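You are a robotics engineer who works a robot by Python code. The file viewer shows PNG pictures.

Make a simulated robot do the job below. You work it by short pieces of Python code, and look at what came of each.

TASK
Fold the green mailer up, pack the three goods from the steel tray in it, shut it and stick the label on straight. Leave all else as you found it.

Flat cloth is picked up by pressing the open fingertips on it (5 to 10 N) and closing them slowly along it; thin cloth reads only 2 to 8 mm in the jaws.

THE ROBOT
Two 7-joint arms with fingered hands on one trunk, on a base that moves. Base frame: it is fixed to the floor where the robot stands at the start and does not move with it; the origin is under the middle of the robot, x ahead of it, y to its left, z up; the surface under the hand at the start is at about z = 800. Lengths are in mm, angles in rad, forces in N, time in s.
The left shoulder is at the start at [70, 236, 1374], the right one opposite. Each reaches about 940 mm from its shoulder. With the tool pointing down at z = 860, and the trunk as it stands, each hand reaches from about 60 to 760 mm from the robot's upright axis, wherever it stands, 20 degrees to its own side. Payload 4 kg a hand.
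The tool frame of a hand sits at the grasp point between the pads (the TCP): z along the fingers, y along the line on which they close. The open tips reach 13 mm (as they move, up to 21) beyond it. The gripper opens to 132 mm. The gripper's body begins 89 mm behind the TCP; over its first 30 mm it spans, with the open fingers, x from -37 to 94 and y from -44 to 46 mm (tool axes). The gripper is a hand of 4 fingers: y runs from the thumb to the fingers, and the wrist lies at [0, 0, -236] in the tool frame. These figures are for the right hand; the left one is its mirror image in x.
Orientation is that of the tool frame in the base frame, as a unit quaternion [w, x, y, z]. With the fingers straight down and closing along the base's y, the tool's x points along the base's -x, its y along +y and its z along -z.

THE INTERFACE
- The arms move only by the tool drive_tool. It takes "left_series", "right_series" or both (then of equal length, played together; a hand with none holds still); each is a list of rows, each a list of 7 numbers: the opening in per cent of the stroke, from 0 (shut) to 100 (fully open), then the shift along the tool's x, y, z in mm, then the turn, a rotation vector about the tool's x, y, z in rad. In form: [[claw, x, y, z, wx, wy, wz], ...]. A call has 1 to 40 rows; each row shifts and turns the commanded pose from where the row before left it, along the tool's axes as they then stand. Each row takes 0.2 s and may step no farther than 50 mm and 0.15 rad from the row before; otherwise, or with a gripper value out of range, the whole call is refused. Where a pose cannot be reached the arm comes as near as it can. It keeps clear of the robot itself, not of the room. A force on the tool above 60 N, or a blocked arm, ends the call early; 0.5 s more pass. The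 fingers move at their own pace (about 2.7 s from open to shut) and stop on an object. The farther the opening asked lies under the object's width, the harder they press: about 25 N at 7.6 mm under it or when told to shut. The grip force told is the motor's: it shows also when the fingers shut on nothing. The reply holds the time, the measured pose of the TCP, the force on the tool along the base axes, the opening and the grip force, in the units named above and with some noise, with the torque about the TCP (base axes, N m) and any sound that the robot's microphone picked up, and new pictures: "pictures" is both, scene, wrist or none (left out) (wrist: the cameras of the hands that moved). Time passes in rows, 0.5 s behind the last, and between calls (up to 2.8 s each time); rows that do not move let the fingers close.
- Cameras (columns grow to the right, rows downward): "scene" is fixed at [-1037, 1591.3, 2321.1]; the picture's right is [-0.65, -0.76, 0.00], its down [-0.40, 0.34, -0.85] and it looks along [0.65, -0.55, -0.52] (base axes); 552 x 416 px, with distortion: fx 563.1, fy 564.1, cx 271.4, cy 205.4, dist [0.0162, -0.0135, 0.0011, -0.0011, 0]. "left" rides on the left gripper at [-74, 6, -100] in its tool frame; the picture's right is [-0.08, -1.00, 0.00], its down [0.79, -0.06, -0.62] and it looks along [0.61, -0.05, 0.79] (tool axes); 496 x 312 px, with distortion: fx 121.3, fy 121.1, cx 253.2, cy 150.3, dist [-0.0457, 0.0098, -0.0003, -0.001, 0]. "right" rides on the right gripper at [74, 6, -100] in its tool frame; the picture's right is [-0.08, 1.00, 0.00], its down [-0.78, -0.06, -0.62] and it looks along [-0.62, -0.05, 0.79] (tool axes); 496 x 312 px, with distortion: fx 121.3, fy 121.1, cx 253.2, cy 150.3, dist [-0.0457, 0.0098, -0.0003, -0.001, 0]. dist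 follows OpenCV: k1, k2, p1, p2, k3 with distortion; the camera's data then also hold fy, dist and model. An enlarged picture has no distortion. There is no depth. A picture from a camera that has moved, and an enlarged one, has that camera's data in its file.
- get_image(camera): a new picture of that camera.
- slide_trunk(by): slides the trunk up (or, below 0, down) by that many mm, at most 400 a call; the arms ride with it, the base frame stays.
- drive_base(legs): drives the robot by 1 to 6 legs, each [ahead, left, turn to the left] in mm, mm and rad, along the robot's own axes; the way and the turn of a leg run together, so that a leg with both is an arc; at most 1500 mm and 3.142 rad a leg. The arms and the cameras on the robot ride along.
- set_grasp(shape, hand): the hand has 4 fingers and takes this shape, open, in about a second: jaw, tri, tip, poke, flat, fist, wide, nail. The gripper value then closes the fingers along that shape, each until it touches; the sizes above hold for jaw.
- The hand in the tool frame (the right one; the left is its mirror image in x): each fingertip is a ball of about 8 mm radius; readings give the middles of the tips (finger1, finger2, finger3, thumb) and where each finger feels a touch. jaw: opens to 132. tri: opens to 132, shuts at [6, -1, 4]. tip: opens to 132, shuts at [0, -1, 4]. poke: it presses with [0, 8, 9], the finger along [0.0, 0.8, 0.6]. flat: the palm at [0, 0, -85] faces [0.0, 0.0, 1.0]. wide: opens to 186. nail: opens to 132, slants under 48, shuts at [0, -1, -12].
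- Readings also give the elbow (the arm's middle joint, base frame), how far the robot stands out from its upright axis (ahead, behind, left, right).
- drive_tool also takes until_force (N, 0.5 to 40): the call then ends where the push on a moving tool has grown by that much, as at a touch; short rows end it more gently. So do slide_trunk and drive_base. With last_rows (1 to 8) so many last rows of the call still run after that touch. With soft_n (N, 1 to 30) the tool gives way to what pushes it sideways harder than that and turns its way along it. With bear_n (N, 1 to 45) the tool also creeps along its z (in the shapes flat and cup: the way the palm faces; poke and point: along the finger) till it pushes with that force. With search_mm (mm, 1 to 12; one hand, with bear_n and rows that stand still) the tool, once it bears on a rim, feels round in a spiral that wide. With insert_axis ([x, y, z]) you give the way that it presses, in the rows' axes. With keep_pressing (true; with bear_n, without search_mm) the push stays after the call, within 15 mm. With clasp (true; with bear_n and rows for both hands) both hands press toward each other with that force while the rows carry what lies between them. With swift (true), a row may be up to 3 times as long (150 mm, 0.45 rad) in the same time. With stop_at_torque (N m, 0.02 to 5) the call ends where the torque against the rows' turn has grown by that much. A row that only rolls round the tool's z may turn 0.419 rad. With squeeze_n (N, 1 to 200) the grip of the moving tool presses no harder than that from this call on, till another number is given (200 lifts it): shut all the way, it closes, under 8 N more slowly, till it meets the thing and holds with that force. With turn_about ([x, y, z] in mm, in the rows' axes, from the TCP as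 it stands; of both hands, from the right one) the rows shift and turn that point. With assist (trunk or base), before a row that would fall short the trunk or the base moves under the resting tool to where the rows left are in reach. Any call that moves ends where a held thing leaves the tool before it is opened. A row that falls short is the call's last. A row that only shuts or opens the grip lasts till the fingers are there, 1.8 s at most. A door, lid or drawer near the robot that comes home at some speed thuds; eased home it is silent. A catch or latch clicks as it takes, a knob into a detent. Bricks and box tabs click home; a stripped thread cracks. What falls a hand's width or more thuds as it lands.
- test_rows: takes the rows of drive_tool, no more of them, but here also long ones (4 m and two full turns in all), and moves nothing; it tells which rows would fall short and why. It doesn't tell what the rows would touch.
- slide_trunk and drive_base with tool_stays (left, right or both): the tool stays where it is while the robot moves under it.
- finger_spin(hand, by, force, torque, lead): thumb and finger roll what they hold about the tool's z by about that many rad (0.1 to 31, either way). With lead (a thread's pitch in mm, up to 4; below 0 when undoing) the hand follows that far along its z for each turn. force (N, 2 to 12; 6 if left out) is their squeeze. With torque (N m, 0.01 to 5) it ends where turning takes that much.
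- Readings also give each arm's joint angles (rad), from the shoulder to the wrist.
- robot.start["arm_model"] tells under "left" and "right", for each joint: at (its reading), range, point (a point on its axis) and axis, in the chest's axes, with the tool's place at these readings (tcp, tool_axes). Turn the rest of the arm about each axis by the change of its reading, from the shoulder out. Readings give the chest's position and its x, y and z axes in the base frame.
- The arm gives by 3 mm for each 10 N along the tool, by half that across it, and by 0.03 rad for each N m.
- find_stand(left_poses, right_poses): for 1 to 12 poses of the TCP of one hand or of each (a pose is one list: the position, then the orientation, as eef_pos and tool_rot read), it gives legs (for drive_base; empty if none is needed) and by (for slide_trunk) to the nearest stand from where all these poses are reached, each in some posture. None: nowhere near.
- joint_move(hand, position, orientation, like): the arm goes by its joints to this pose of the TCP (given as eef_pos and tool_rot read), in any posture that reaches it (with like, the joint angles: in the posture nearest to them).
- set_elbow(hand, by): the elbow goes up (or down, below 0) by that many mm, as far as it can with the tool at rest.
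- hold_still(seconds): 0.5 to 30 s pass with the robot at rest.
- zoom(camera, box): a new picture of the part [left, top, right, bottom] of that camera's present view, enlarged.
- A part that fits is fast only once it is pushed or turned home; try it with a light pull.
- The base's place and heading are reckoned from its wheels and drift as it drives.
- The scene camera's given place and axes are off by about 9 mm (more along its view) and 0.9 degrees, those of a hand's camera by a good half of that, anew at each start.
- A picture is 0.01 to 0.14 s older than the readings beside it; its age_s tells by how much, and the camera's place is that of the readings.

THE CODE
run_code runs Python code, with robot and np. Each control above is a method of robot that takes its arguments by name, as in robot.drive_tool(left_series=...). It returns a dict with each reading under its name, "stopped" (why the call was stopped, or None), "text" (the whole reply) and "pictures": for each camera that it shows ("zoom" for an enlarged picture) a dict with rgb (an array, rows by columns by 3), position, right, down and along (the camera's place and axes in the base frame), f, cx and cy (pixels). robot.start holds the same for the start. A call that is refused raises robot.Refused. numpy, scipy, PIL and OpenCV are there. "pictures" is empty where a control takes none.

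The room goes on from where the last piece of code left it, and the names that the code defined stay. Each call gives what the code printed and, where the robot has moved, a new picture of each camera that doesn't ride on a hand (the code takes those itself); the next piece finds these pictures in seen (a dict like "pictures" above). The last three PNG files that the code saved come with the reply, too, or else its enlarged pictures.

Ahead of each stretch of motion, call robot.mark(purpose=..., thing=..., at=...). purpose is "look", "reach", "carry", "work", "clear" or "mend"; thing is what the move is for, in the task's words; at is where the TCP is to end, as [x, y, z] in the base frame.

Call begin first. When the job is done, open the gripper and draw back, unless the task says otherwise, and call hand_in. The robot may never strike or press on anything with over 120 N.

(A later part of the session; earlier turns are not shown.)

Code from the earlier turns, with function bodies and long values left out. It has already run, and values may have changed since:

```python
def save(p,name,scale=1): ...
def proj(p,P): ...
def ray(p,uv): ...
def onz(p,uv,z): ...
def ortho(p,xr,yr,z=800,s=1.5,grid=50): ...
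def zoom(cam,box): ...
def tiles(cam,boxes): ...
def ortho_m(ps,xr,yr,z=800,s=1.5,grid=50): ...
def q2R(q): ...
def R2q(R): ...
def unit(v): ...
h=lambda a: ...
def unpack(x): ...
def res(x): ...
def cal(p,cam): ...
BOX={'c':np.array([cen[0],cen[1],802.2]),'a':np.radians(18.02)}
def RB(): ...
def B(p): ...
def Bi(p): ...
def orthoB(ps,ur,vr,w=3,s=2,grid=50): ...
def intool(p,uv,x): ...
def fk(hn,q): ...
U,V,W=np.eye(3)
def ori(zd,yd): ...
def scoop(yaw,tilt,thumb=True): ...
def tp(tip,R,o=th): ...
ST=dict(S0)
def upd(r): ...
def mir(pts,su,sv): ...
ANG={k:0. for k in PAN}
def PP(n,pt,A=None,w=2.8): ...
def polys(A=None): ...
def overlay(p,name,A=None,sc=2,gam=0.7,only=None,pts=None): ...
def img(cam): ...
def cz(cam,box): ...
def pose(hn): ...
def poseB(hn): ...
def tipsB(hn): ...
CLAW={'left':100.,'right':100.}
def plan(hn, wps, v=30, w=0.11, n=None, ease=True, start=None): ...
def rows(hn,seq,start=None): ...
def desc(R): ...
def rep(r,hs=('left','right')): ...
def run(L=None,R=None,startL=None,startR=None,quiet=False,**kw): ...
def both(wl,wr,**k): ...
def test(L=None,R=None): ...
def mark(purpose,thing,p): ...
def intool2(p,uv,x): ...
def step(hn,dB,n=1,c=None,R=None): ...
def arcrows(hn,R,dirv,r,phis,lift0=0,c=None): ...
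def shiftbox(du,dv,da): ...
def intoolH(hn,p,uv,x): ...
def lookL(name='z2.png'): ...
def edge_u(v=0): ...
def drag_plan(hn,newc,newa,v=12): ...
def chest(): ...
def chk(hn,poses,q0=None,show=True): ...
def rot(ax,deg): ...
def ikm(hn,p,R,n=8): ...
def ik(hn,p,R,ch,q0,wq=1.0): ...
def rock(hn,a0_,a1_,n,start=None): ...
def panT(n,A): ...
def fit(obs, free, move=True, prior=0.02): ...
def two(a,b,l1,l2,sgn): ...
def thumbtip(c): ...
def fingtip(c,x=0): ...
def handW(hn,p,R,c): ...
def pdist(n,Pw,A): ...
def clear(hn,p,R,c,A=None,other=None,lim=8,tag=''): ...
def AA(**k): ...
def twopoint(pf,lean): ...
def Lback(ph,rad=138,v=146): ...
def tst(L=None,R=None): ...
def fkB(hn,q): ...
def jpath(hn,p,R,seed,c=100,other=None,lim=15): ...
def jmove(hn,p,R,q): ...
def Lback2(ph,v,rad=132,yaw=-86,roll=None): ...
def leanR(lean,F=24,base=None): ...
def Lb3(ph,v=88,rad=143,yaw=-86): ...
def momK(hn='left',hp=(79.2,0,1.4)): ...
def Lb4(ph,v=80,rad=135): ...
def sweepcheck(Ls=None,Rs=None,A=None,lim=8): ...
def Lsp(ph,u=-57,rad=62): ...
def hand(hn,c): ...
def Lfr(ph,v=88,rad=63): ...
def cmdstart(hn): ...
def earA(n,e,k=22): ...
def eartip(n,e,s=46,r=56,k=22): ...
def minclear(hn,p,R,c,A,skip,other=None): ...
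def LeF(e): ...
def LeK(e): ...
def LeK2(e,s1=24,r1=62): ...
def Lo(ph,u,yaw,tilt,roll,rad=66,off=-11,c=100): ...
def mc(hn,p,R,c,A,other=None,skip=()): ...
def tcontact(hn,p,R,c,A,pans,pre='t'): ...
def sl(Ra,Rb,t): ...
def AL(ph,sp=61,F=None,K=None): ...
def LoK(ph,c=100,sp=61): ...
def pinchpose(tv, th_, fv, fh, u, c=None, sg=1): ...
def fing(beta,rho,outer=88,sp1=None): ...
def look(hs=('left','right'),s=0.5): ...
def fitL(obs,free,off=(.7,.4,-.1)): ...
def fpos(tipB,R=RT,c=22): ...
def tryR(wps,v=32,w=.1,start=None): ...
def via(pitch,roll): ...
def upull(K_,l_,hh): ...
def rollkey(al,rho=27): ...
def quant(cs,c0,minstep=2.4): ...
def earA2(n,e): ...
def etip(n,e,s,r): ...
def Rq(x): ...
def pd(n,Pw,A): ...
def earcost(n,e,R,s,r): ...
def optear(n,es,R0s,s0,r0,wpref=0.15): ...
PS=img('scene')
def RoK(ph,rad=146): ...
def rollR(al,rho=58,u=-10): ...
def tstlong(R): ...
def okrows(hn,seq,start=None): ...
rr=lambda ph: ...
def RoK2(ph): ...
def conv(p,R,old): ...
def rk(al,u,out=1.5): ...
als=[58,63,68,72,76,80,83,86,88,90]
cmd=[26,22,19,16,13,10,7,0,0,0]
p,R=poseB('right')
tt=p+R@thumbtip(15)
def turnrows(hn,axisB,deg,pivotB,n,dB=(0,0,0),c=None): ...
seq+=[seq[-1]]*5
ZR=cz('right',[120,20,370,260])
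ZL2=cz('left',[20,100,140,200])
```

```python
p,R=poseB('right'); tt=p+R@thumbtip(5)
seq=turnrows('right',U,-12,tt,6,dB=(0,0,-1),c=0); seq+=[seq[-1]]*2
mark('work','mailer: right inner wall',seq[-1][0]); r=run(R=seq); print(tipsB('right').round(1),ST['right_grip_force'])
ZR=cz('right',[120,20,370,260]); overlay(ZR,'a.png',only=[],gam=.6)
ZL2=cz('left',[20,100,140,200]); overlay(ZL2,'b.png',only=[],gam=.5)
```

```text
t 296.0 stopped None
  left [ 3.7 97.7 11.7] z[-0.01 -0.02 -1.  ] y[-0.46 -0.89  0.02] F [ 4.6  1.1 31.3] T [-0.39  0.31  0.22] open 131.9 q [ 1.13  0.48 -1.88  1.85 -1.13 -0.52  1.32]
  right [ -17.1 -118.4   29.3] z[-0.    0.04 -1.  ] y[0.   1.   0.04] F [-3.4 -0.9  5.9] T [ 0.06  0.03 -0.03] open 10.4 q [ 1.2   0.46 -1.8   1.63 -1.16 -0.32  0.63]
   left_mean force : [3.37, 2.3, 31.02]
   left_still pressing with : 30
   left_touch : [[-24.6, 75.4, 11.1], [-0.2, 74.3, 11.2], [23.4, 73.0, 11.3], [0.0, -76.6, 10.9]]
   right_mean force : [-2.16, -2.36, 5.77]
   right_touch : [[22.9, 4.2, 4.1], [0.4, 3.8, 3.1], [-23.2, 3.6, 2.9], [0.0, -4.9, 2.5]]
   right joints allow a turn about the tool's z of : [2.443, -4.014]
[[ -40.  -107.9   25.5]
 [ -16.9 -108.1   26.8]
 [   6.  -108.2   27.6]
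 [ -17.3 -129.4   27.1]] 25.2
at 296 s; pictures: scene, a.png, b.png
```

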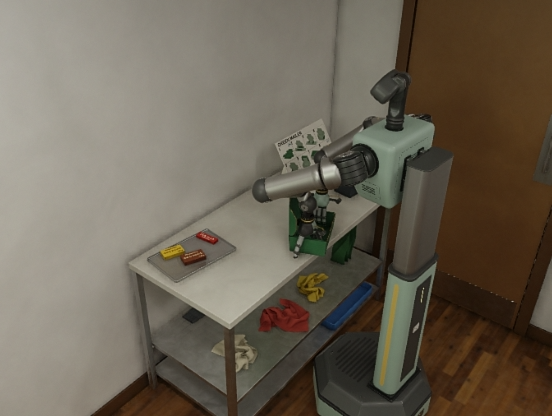

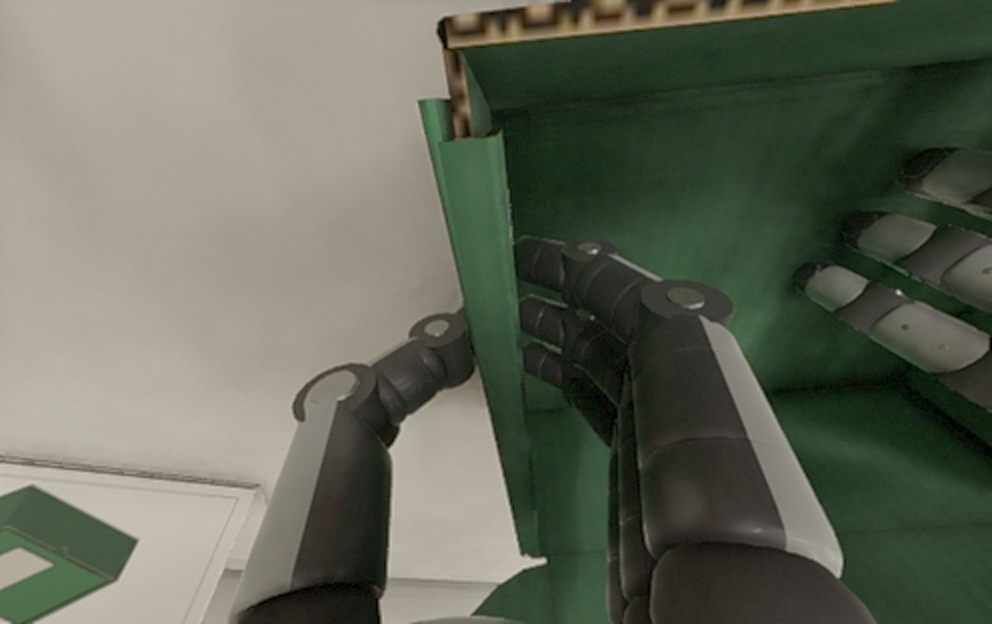

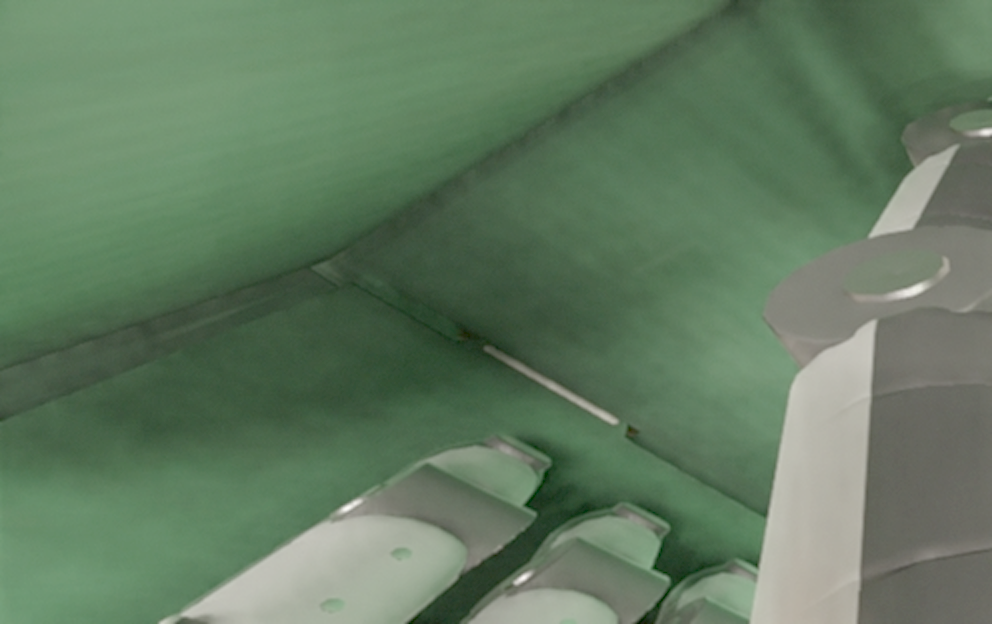

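```python
ZT=cz('left',[78,146,118,171]); overlay(ZT,'a.png',only=[],gam=.45)
ZT2=cz('right',[235,70,285,150]); overlay(ZT2,'b.png',only=[],gam=.45)
ZT3=cz('right',[205,35,265,85]); overlay(ZT3,'c.png',only=[],gam=.45)
```

```text
at 296 s; pictures: a.png, b.png, c.png
```

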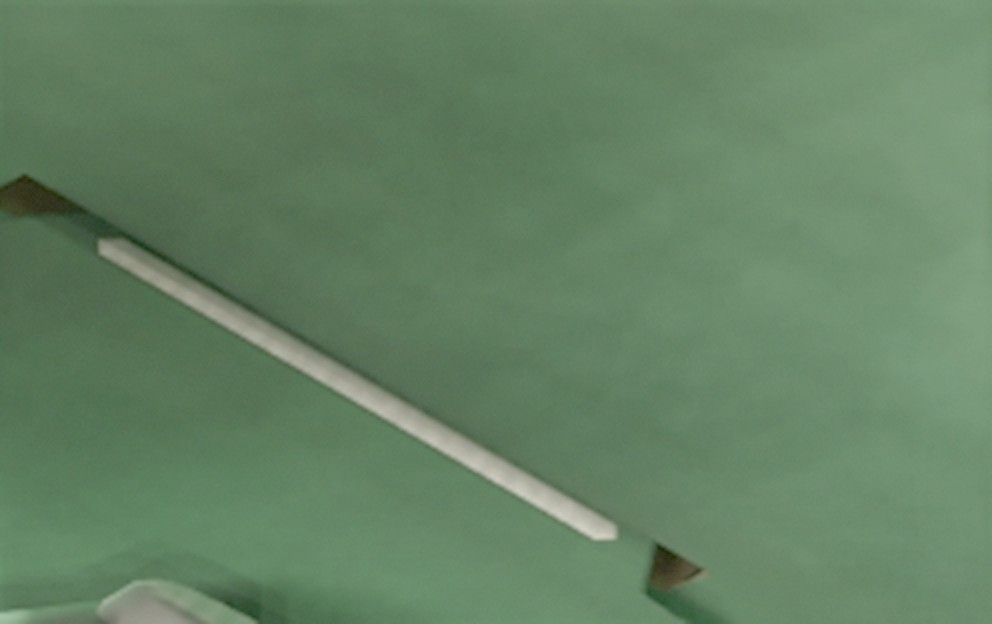

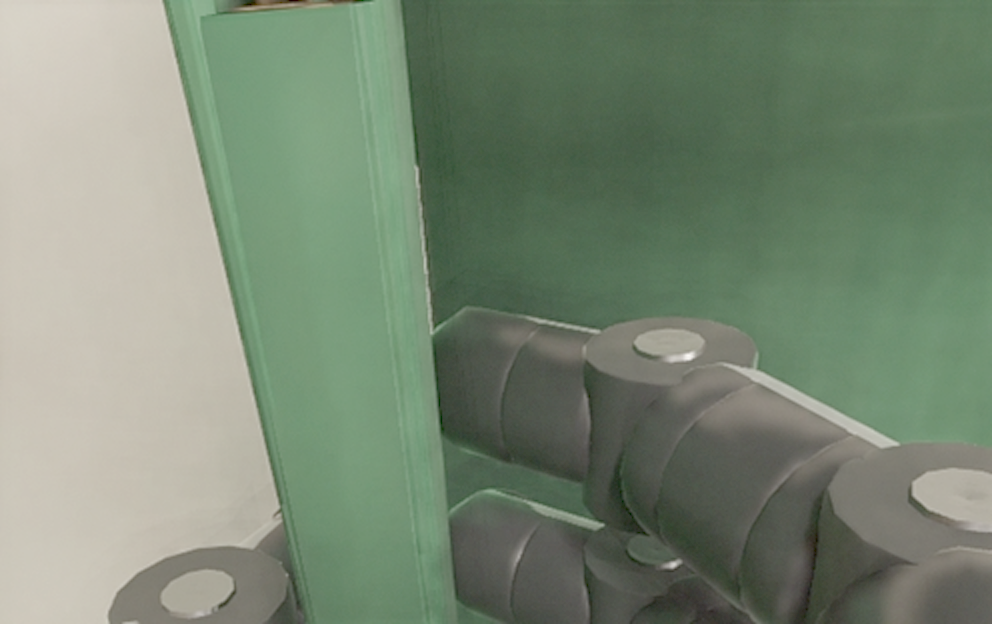

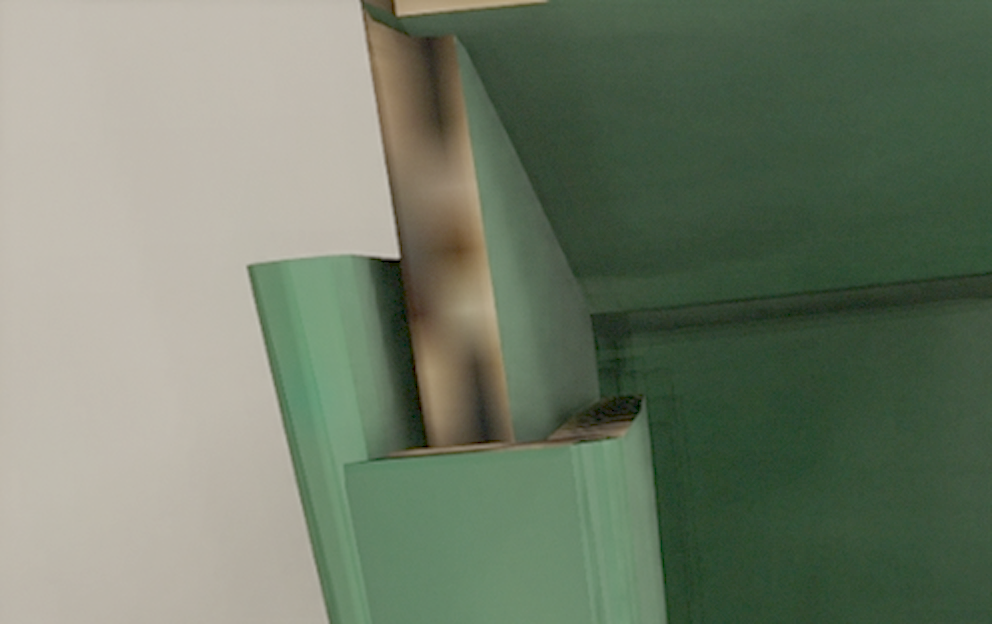

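```python
p,R=poseB('right'); tt=p+R@thumbtip(5)
seq=turnrows('right',U,-6,tt,7,dB=(0,0,-7),c=0); seq+=[seq[-1]]*2
mark('work','mailer: right inner wall',seq[-1][0]); r=run(R=seq,until_force=28); print(tipsB('right').round(1),ST['right_grip_force'])
ZT=cz('left',[78,146,118,171]); overlay(ZT,'a.png',only=[],gam=.45)
ZT3=cz('right',[205,35,265,85]); overlay(ZT3,'c.png',only=[],gam=.45)
```

```text
t 298.1 stopped None
  left [ 3.6 97.8 11.6] z[-0.01 -0.02 -1.  ] y[-0.46 -0.89  0.02] F [ 4.6 -0.7 29.6] T [-0.35  0.3   0.18] open 131.8 q [ 1.13  0.48 -1.88  1.85 -1.13 -0.52  1.32]
  right [ -16.5 -117.2   27.4] z[-0.   -0.06 -1.  ] y[-0.    1.   -0.06] F [-6.8 -2.3 22.1] T [ 0.03  0.05 -0.04] open 12.1 q [ 1.2   0.39 -1.83  1.62 -1.23 -0.4   0.72]
   left_mean force : [3.21, 2.62, 30.01]
   left_still pressing with : 30
   left_touch : [[-24.1, 76.1, 11.3], [0.2, 74.2, 10.6], [22.2, 73.6, 10.9], [-0.9, -77.2, 10.7]]
   right_mean force : [-3.65, -5.44, 22.58]
   right_touch : [[23.0, 4.0, 3.0], [-0.4, 3.8, 3.1], [-22.7, 4.1, 2.9], [-0.3, -5.5, 2.3]]
   right joints allow a turn about the tool's z of : [2.443, -4.014]
   heard : click, click
[[ -39.9 -108.4   24.3]
 [ -16.1 -108.8   23.5]
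 [   6.1 -108.1   23.5]
 [ -16.1 -129.4   26.2]] 24.8
at 298 s; pictures: scene, a.png, c.png
```

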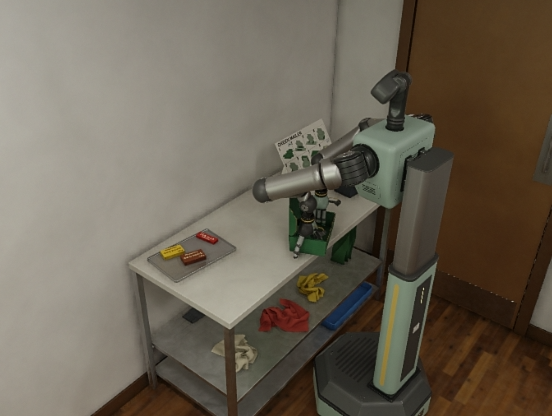

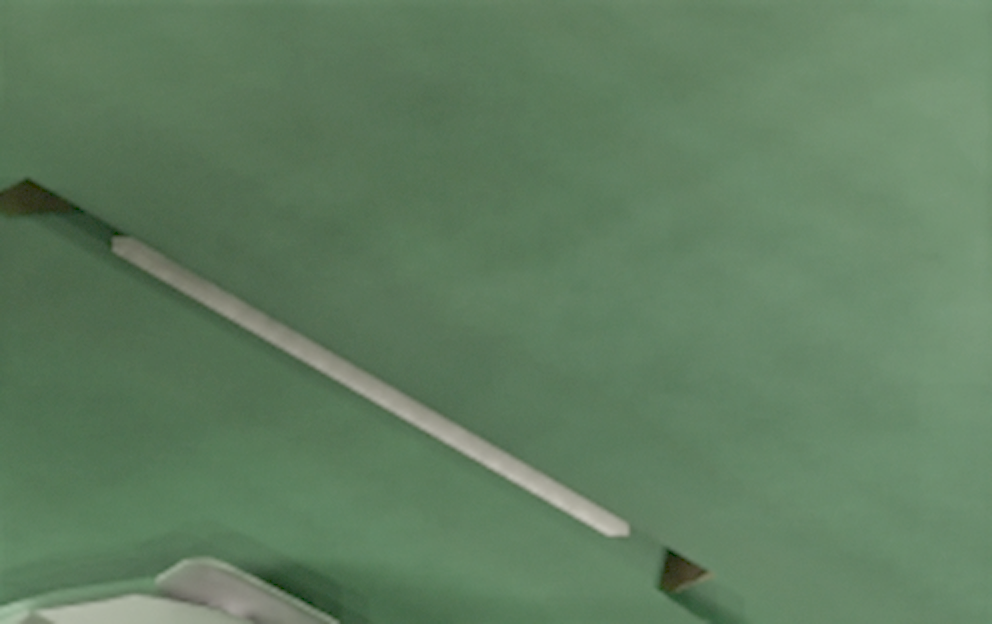

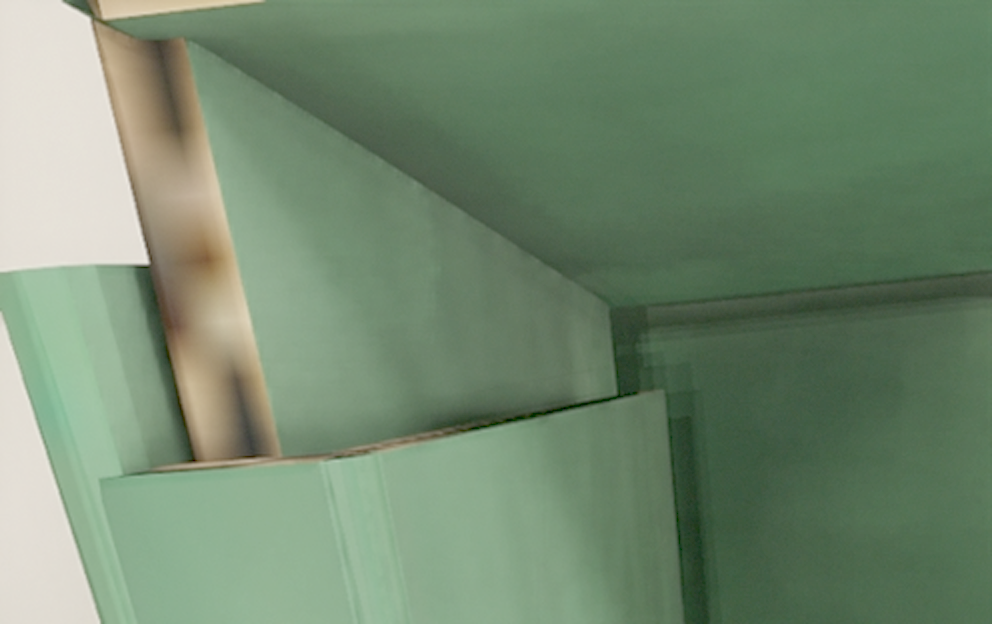

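```python
ANG.update(oR=90,sR=90,iR=90,eFR=90,eKR=90,F=84,K=84)
shiftbox(-1.5,1.0,-0.8)
stL=cmdstart('left'); pL,RL0=poseB('left'); stR=cmdstart('right'); pR,RR0=poseB('right'); print(stL[0],pL,stR[0],pR)
newc=np.array([510,67,800.9]); newa=np.radians(8.)
Q=rot(W,np.degrees(newa-BOX['a'])); dd=Bi(newc)
RLa=rot(W,8)@ori(-W,-V)
sL=plan('left',[(pL+[0,2,14],RL0,100),(pL+[-5,8,60],RL0,92),(pL+[-25,40,115],sl(RL0,RLa,.3),80)],n=8,start=stL)
sL+=plan('left',[(np.array([-10,235,150]),sl(RL0,RLa,.8),70),(np.array([40,300,160]),RLa,70)],n=12,start=sL[-1][:2])
cs=quant([s[2] for s in sL[:8]],100); sL=[(p,R,c) for (p,R,_),c in zip(sL,cs+[cs[-1]]*12)]
sR=[(stR[0]+(pR+[0,0,.5]-stR[0])*min(1,(i+1)/3),RR0,0) for i in range(8)]
sR+=plan('right',[(dd+Q@(pR+[0,0,.5]),Q@RR0,0)],n=12,start=sR[-1][:2])
print(okrows('left',sL,stL),okrows('right',sR,stR)); print(robot.test_rows(left_series=rows('left',sL,stL),right_series=rows('right',sR,stR))['text'].split('\n')[0])
sweepcheck(sL[:9],sR[:9],lim=3)
print(B(sL[-1][0]))
```

```text
[ 2.35 96.77  4.7 ] [ 3.79 96.86 11.6 ] [ -11.19 -117.79   22.21] [ -13.33 -118.4    27.4 ]
(np.float64(22.9), np.float64(0.061)) (np.float64(3.0), np.float64(0.046))
every row is in reach
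0 left [ 3. 97. 12.] base/ftip:-2.8 oL/t2:1.0 sL/t2:0.7 table/ttip:-3.2 table/ftip:-0.0
0 right [ -12. -118.   24.] eFR/ttip:-4.2 eFR/t0:-0.6 eFR/ftip:0.4 eKR/ftip:1.1 oR/ttip:-6.7 oR/t0:-3.1 oR/t1:2.7 oR/ftip:2.9 iR/ftip:-3.1 iR/ttip:-0.7 iR/f0:2.3 iR/t0:2.9
1 right [ -13. -118.   26.] eFR/ttip:-4.0 eFR/t0:-0.4 eFR/ftip:0.2 eKR/ftip:0.9 oR/ttip:-6.5 oR/t0:-2.9 oR/ftip:2.7 oR/t1:2.9 iR/ftip:-3.3 iR/ttip:-0.5 iR/f0:2.1
2 right [ -13. -118.   28.] eFR/ttip:-3.8 eFR/t0:-0.2 eFR/ftip:0.0 eKR/ftip:0.7 oR/ttip:-6.3 oR/t0:-2.7 oR/ftip:2.5 iR/ftip:-3.5 iR/ttip:-0.3 iR/f0:1.9
3 right [ -13. -118.   28.] eFR/ttip:-3.8 eFR/t0:-0.2 eFR/ftip:0.0 eKR/ftip:0.7 oR/ttip:-6.3 oR/t0:-2.7 oR/ftip:2.5 iR/ftip:-3.5 iR/ttip:-0.3 iR/f0:1.9
4 right [ -13. -118.   28.] eFR/ttip:-3.8 eFR/t0:-0.2 eFR/ftip:0.0 eKR/ftip:0.7 oR/ttip:-6.3 oR/t0:-2.7 oR/ftip:2.5 iR/ftip:-3.5 iR/ttip:-0.3 iR/f0:1.9
5 right [ -13. -118.   28.] eFR/ttip:-3.8 eFR/t0:-0.2 eFR/ftip:0.0 eKR/ftip:0.7 oR/ttip:-6.3 oR/t0:-2.7 oR/ftip:2.5 iR/ftip:-3.5 iR/ttip:-0.3 iR/f0:1.9
6 right [ -13. -118.   28.] eFR/ttip:-3.8 eFR/t0:-0.2 eFR/ftip:0.0 eKR/ftip:0.7 oR/ttip:-6.3 oR/t0:-2.7 oR/ftip:2.5 iR/ftip:-3.5 iR/ttip:-0.3 iR/f0:1.9
7 right [ -13. -118.   28.] eFR/ttip:-3.8 eFR/t0:-0.2 eFR/ftip:0.0 eKR/ftip:0.7 oR/ttip:-6.3 oR/t0:-2.7 oR/ftip:2.5 iR/ftip:-3.5 iR/ttip:-0.3 iR/f0:1.9
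8 right [ -14. -118.   28.] eFR/ttip:-3.7 eFR/t0:-0.1 eFR/ftip:0.3 eKR/ftip:0.3 oR/ttip:-6.2 oR/t0:-2.6 oR/ftip:2.8 iR/ftip:-3.2 iR/ttip:-0.2 iR/f0:2.1
[343.89 342.03 960.9 ]
at 298 s; pictures: scene
```

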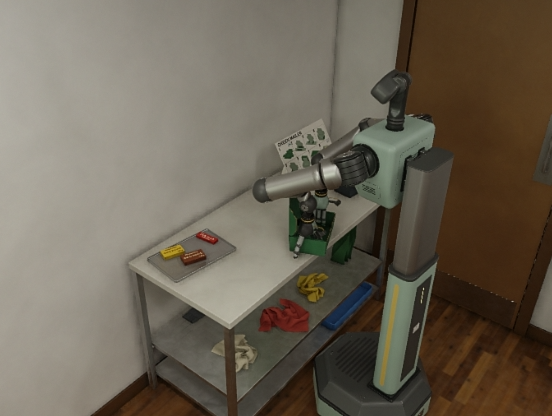

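```python
def baseR(yaw,lean): # tool down, thumb to the left, leaned forward along yaw; in box frame
    return RB().T@rot(W,yaw)@rot(V,-lean)@ori(-W,-V)
sL=plan('left',[(pL+[0,2,14],RL0,100),(pL+[-6,8,60],RL0,100),(pL+[-30,45,118],RL0,100),(Bi([385,310,955]),baseR(12,10),100),(Bi([520,425,965]),baseR(16,20),100),(Bi([630,470,965]),baseR(18,24),100)],v=30,start=stL); n=len(sL); print(n)
sR=[(stR[0]+(pR+[0,0,.5]-stR[0])*min(1,(i+1)/3),RR0,0) for i in range(7)]
sR+=plan('right',[(dd+Q@(pR+[0,0,.5]),Q@RR0,0)],n=n-7,start=sR[-1][:2])
print(okrows('left',sL,stL),okrows('right',sR,stR)); print(robot.test_rows(left_series=rows('left',sL,stL),right_series=rows('right',sR,stR))['text'].split('\n')[0])
for i,((pl,Rl,cl),(pr,Rr,_)) in enumerate(zip(sL,sR)):
    Qi=Rr@RR0.T; di=pr-Qi@pR if i>=7 else np.zeros(3); di[2]=0
    print(i,mc('left',Qi.T@(pl-di),Qi.T@Rl,100,ANG),end='; ')
```

```text
24
(np.float64(31.3), np.float64(0.035)) (np.float64(2.0), np.float64(0.031))
every row is in reach
0 (-2.0, ('table', np.str_('ttip'))); 1 (10.0, ('oL', np.str_('t2'))); 2 (18.1, ('dL', np.str_('t2'))); 3 (16.7, ('dL', np.str_('t2'))); 4 (20.9, ('F', np.str_('ftip'))); 5 (34.7, ('dL', np.str_('t2'))); 6 (39.8, ('dL', np.str_('palm'))); 7 (45.4, ('sL', np.str_('ftip'))); 8 (39.8, ('dL', np.str_('f2'))); 9 (28.7, ('dL', np.str_('f2'))); 10 (20.6, ('dL', np.str_('ftip'))); 11 (13.5, ('dL', np.str_('ftip'))); 12 (15.0, ('dL', np.str_('ftip'))); 13 (28.3, ('dL', np.str_('ftip'))); 14 (41.5, ('dL', np.str_('ftip'))); 15 (54.8, ('dL', np.str_('ftip'))); 16 (70.5, ('dL', np.str_('ftip'))); 17 (88.5, ('dL', np.str_('ftip'))); 18 (105.8, ('dL', np.str_('f1'))); 19 (121.9, ('dL', np.str_('f1'))); 20 (137.8, ('dL', np.str_('f1'))); 21 (141.9, ('table', np.str_('ftip'))); 22 (141.8, ('table', np.str_('ftip')));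 23 (141.7, ('table', np.str_('ftip')));
at 298 s; pictures: scene
```

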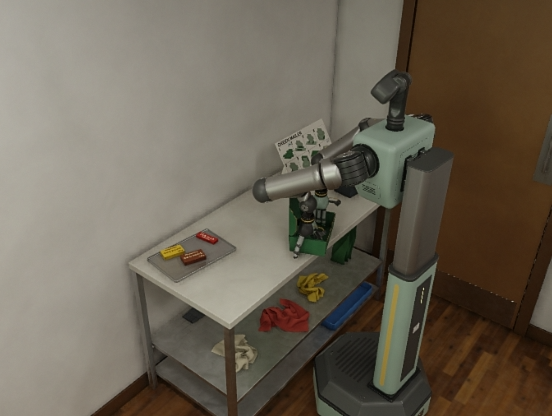

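```python
mark('reach','goods in the steel tray',sL[-1][0]); r=run(L=sL,R=sR,startL=stL,startR=stR)
BOX['c']=newc.copy(); BOX['a']=newa; EU=-118
PL=img('left'); save(PL,'a.png',2)
c=proj(PS,B([[0,0,80]]))[0]; Z=cz('scene',[c[0]-64,c[1]-48,c[0]+64,c[1]+48]); overlay(Z,'b.png')
ZG=cz('scene',[140,215,245,293]); save(ZG,'c.png',2)
```

```text
t 304.1 stopped None
  left [349.5 240.9 164.4] z[ 0.4  -0.1  -0.91] y[-0.29 -0.96 -0.02] F [0.7 0.6 0.2] T [-0.03 -0.01  0.  ] open 131.1 q [ 1.58  1.05 -1.97  1.74 -0.92 -0.39  0.81]
  right [ -43.  -120.3   28.2] z[-0.02 -0.05 -1.  ] y[ 0.43  0.9  -0.05] F [1.8 1.  7.6] T [ 0.08 -0.01  0.13] open 11.4 q [ 1.15  0.46 -1.77  1.71 -1.28 -0.45  1.19]
   right_touch : [[23.0, 3.1, 4.9], [0.0, 4.4, 4.5], [-23.0, 4.9, 4.3], [0.1, -6.7, 1.7]]
   left joints allow a turn about the tool's z of : [4.014, -2.269]
   right joints allow a turn about the tool's z of : [1.92, -4.538]
at 304 s; pictures: scene, a.png, b.png, c.png
```

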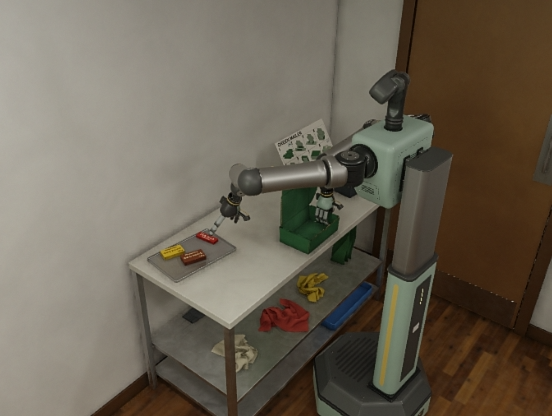

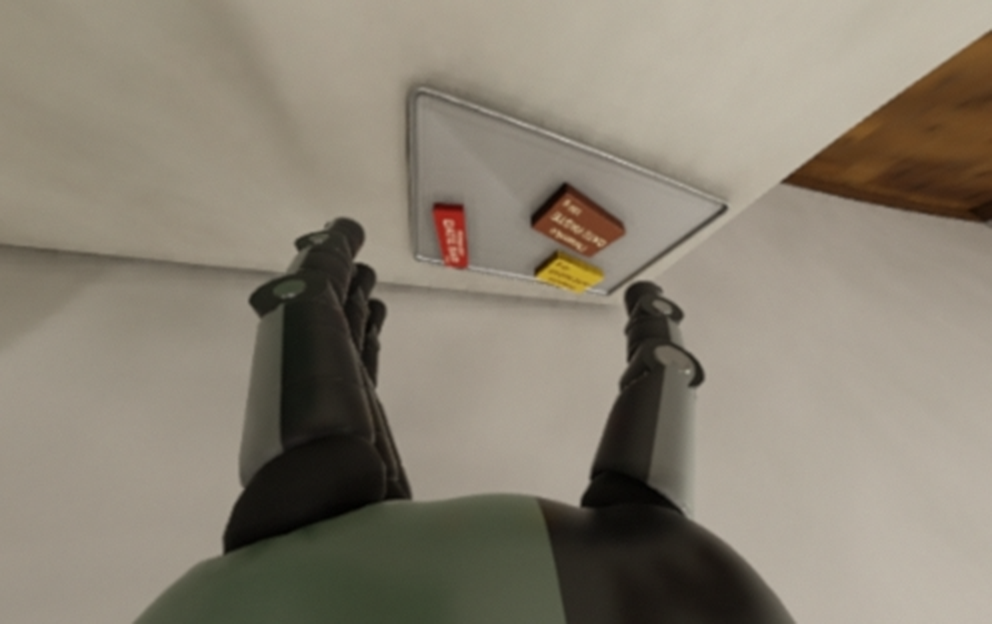

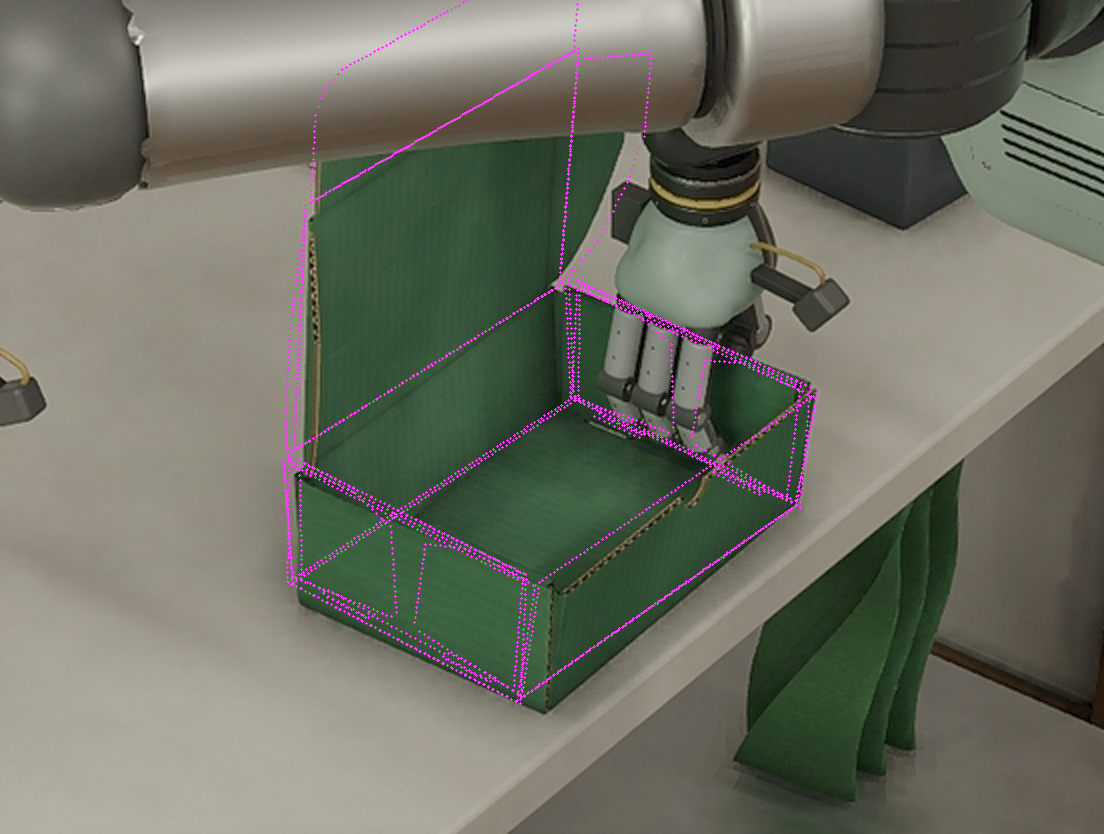

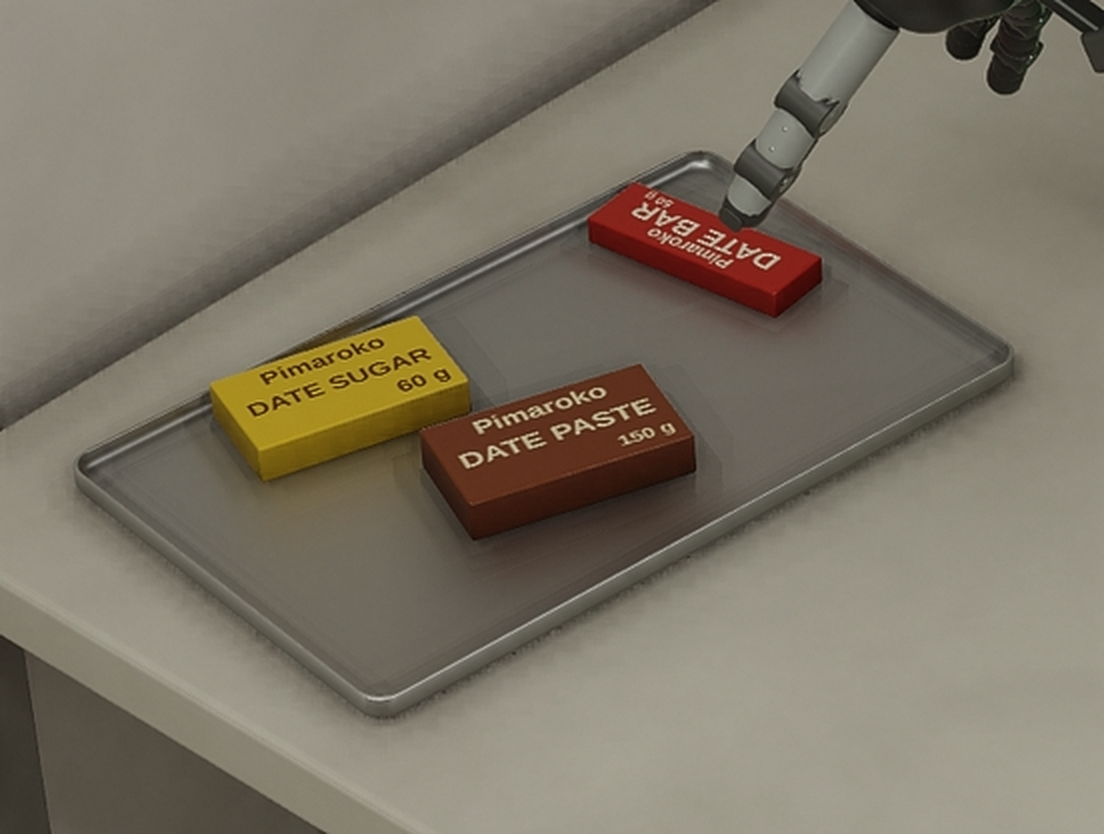

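```python
PS=img('scene'); save(PS,'a.png',2)
c=proj(PS,B([0,0,80]))[0]; print(c)
Z=cz('scene',[c[0]-70,c[1]-55,c[0]+70,c[1]+50]); overlay(Z,'b.png')
PR=img('right'); overlay(PR,'c.png')
```

```text
[309.05 220.65]
at 304 s; pictures: a.png, b.png, c.png
```

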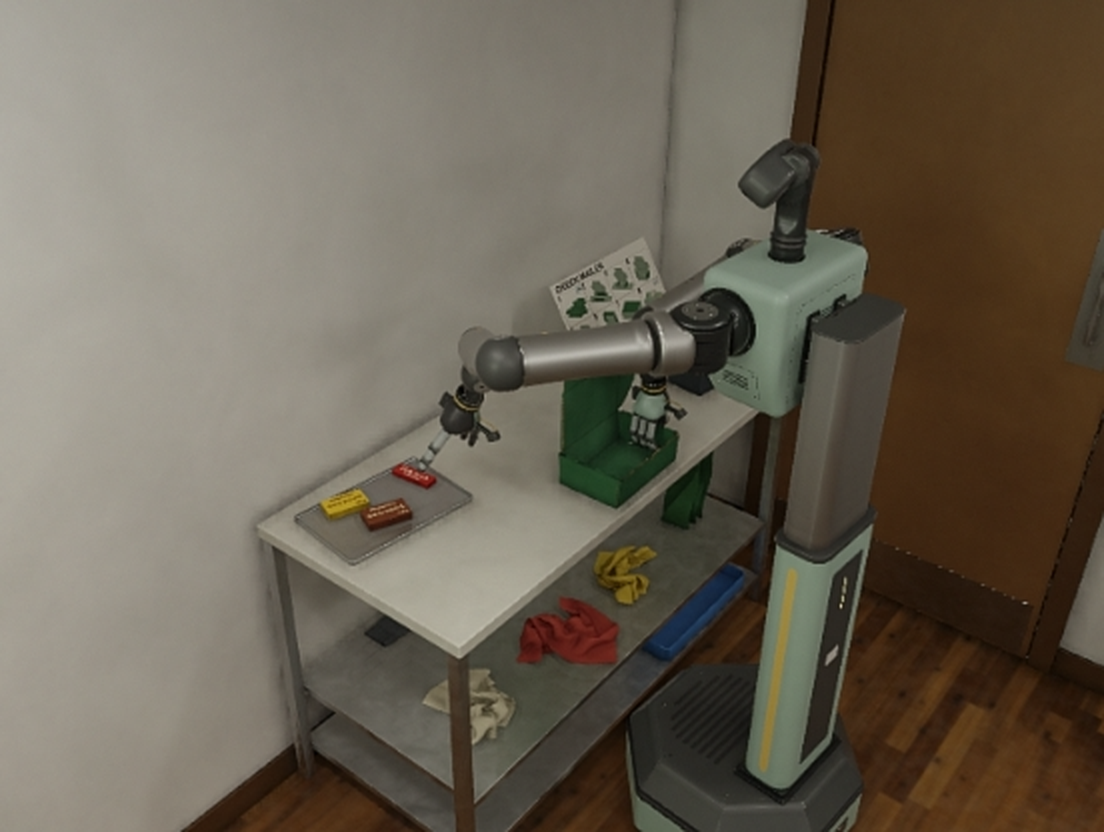

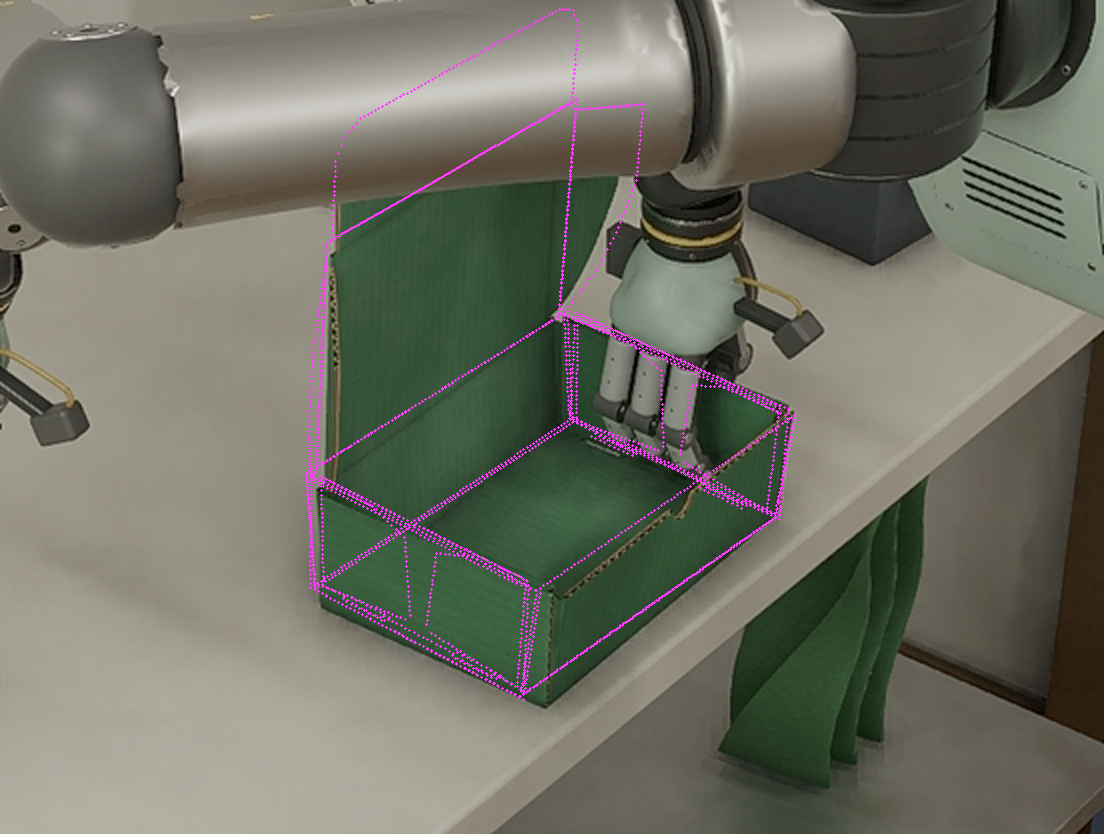

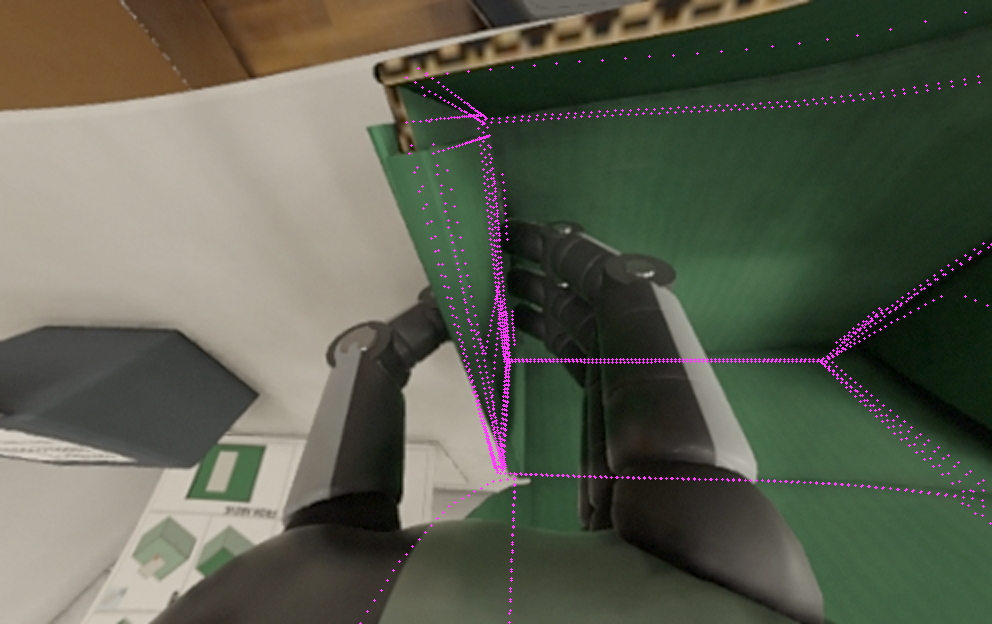

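```python
obs=[(Z,(546,708),'oL',(-80.7,123.5)),(Z,(321,606),'oL',(80.7,123.5)),(Z,(550,589),'oL',(-80.7,202.5)),(Z,(318,488),'oL',(80.7,202.5)),(Z,(796,410),'F',(-157,-121)),(Z,(780,517),'base',(-80,-122))]
fit(obs,[]); print(BOX,np.degrees(BOX['a']))
overlay(Z,'b.png')
PL=img('left'); save(PL,'a.png',2)
c=proj(PS,[[750,550,810]])[0]; ZG=cz('scene',[c[0]-46,c[1]-35,c[0]+46,c[1]+35]); save(ZG,'c.png',2)
```

```text
{} move [-6.86  2.32  3.41] res [-0.6 -0.8 -0.4 -2.5  0.3  2.1  2.4  1.2 -0.1  1.8 -0.2 -1.5]
{'c': array([502.88,  68.34, 800.9 ]), 'a': np.float64(0.1991184517290049)} 11.408646907251391
at 304 s; pictures: b.png, a.png, c.png
```

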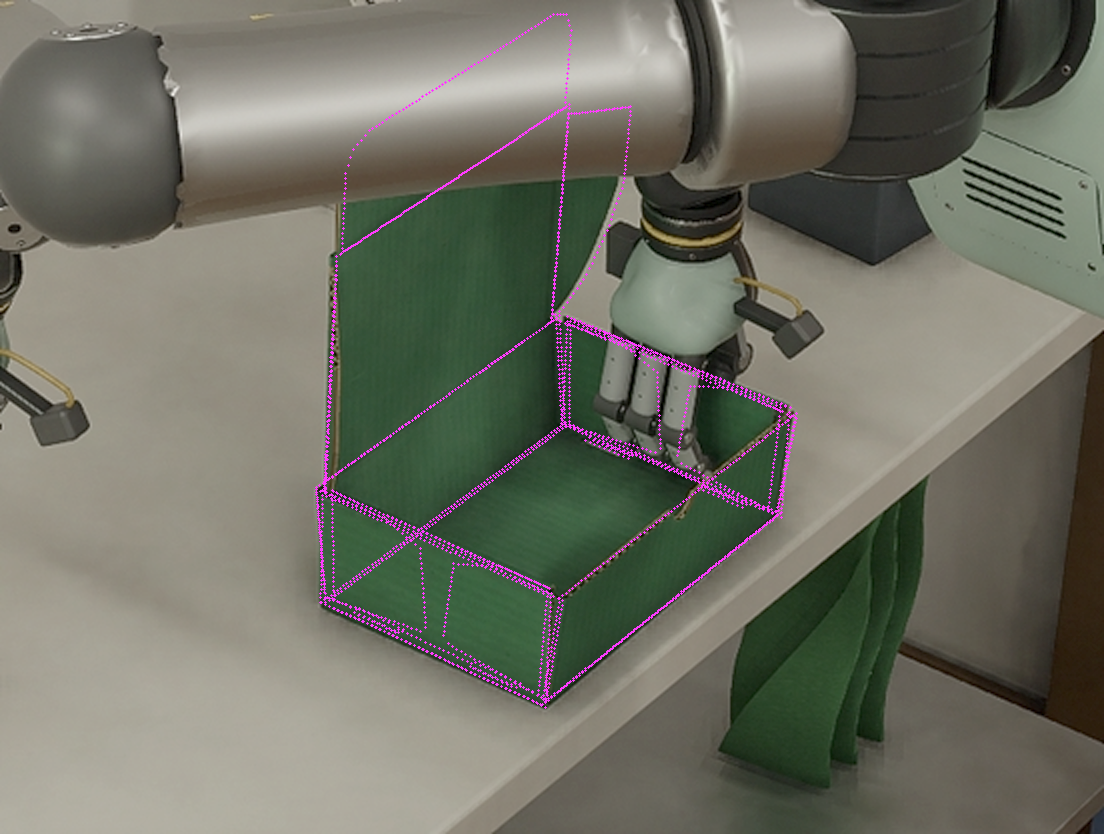

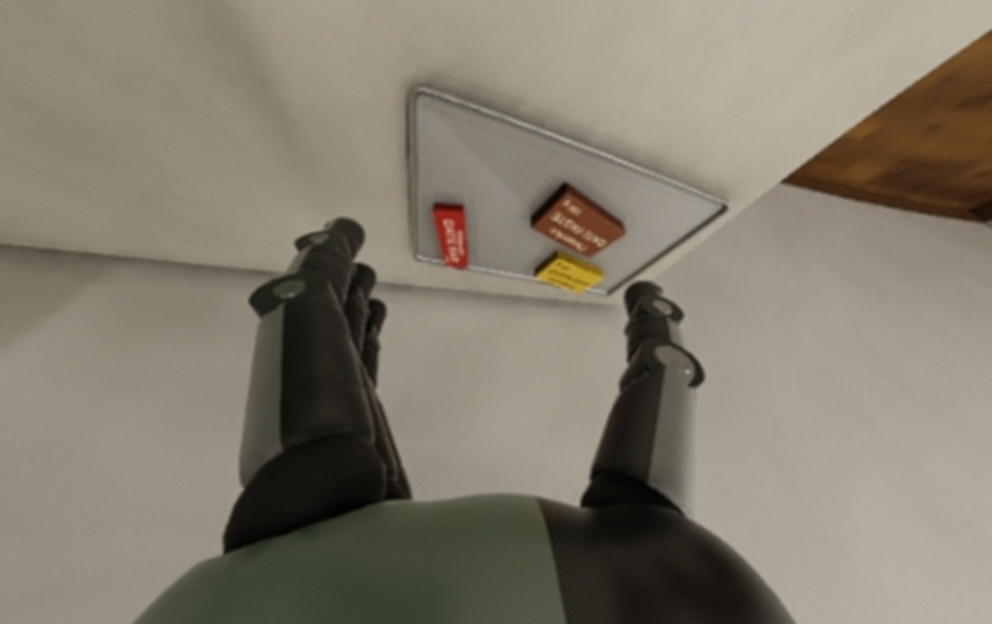

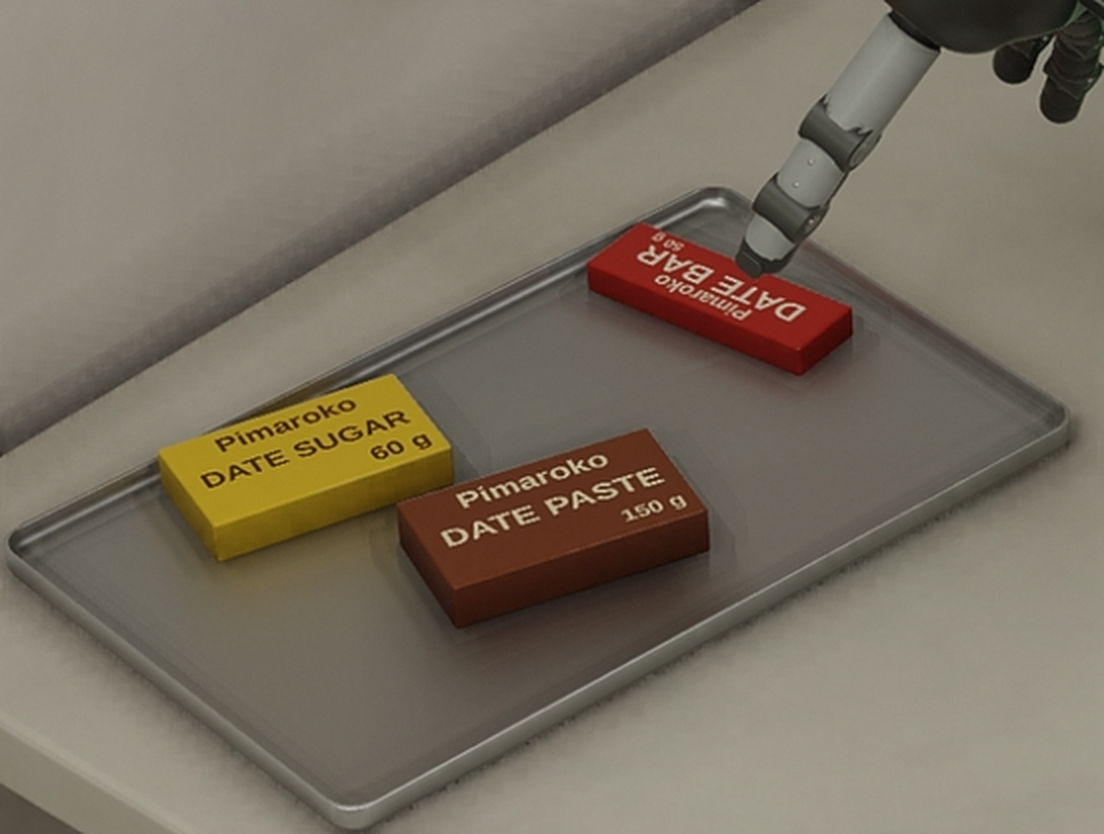

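```python
ZL=cz('left',[200,70,330,152]); save(ZL,'a.png',2); print(ZL['rgb'].shape)
```

```text
(312, 496, 3)
at 304 s; pictures: a.png
```

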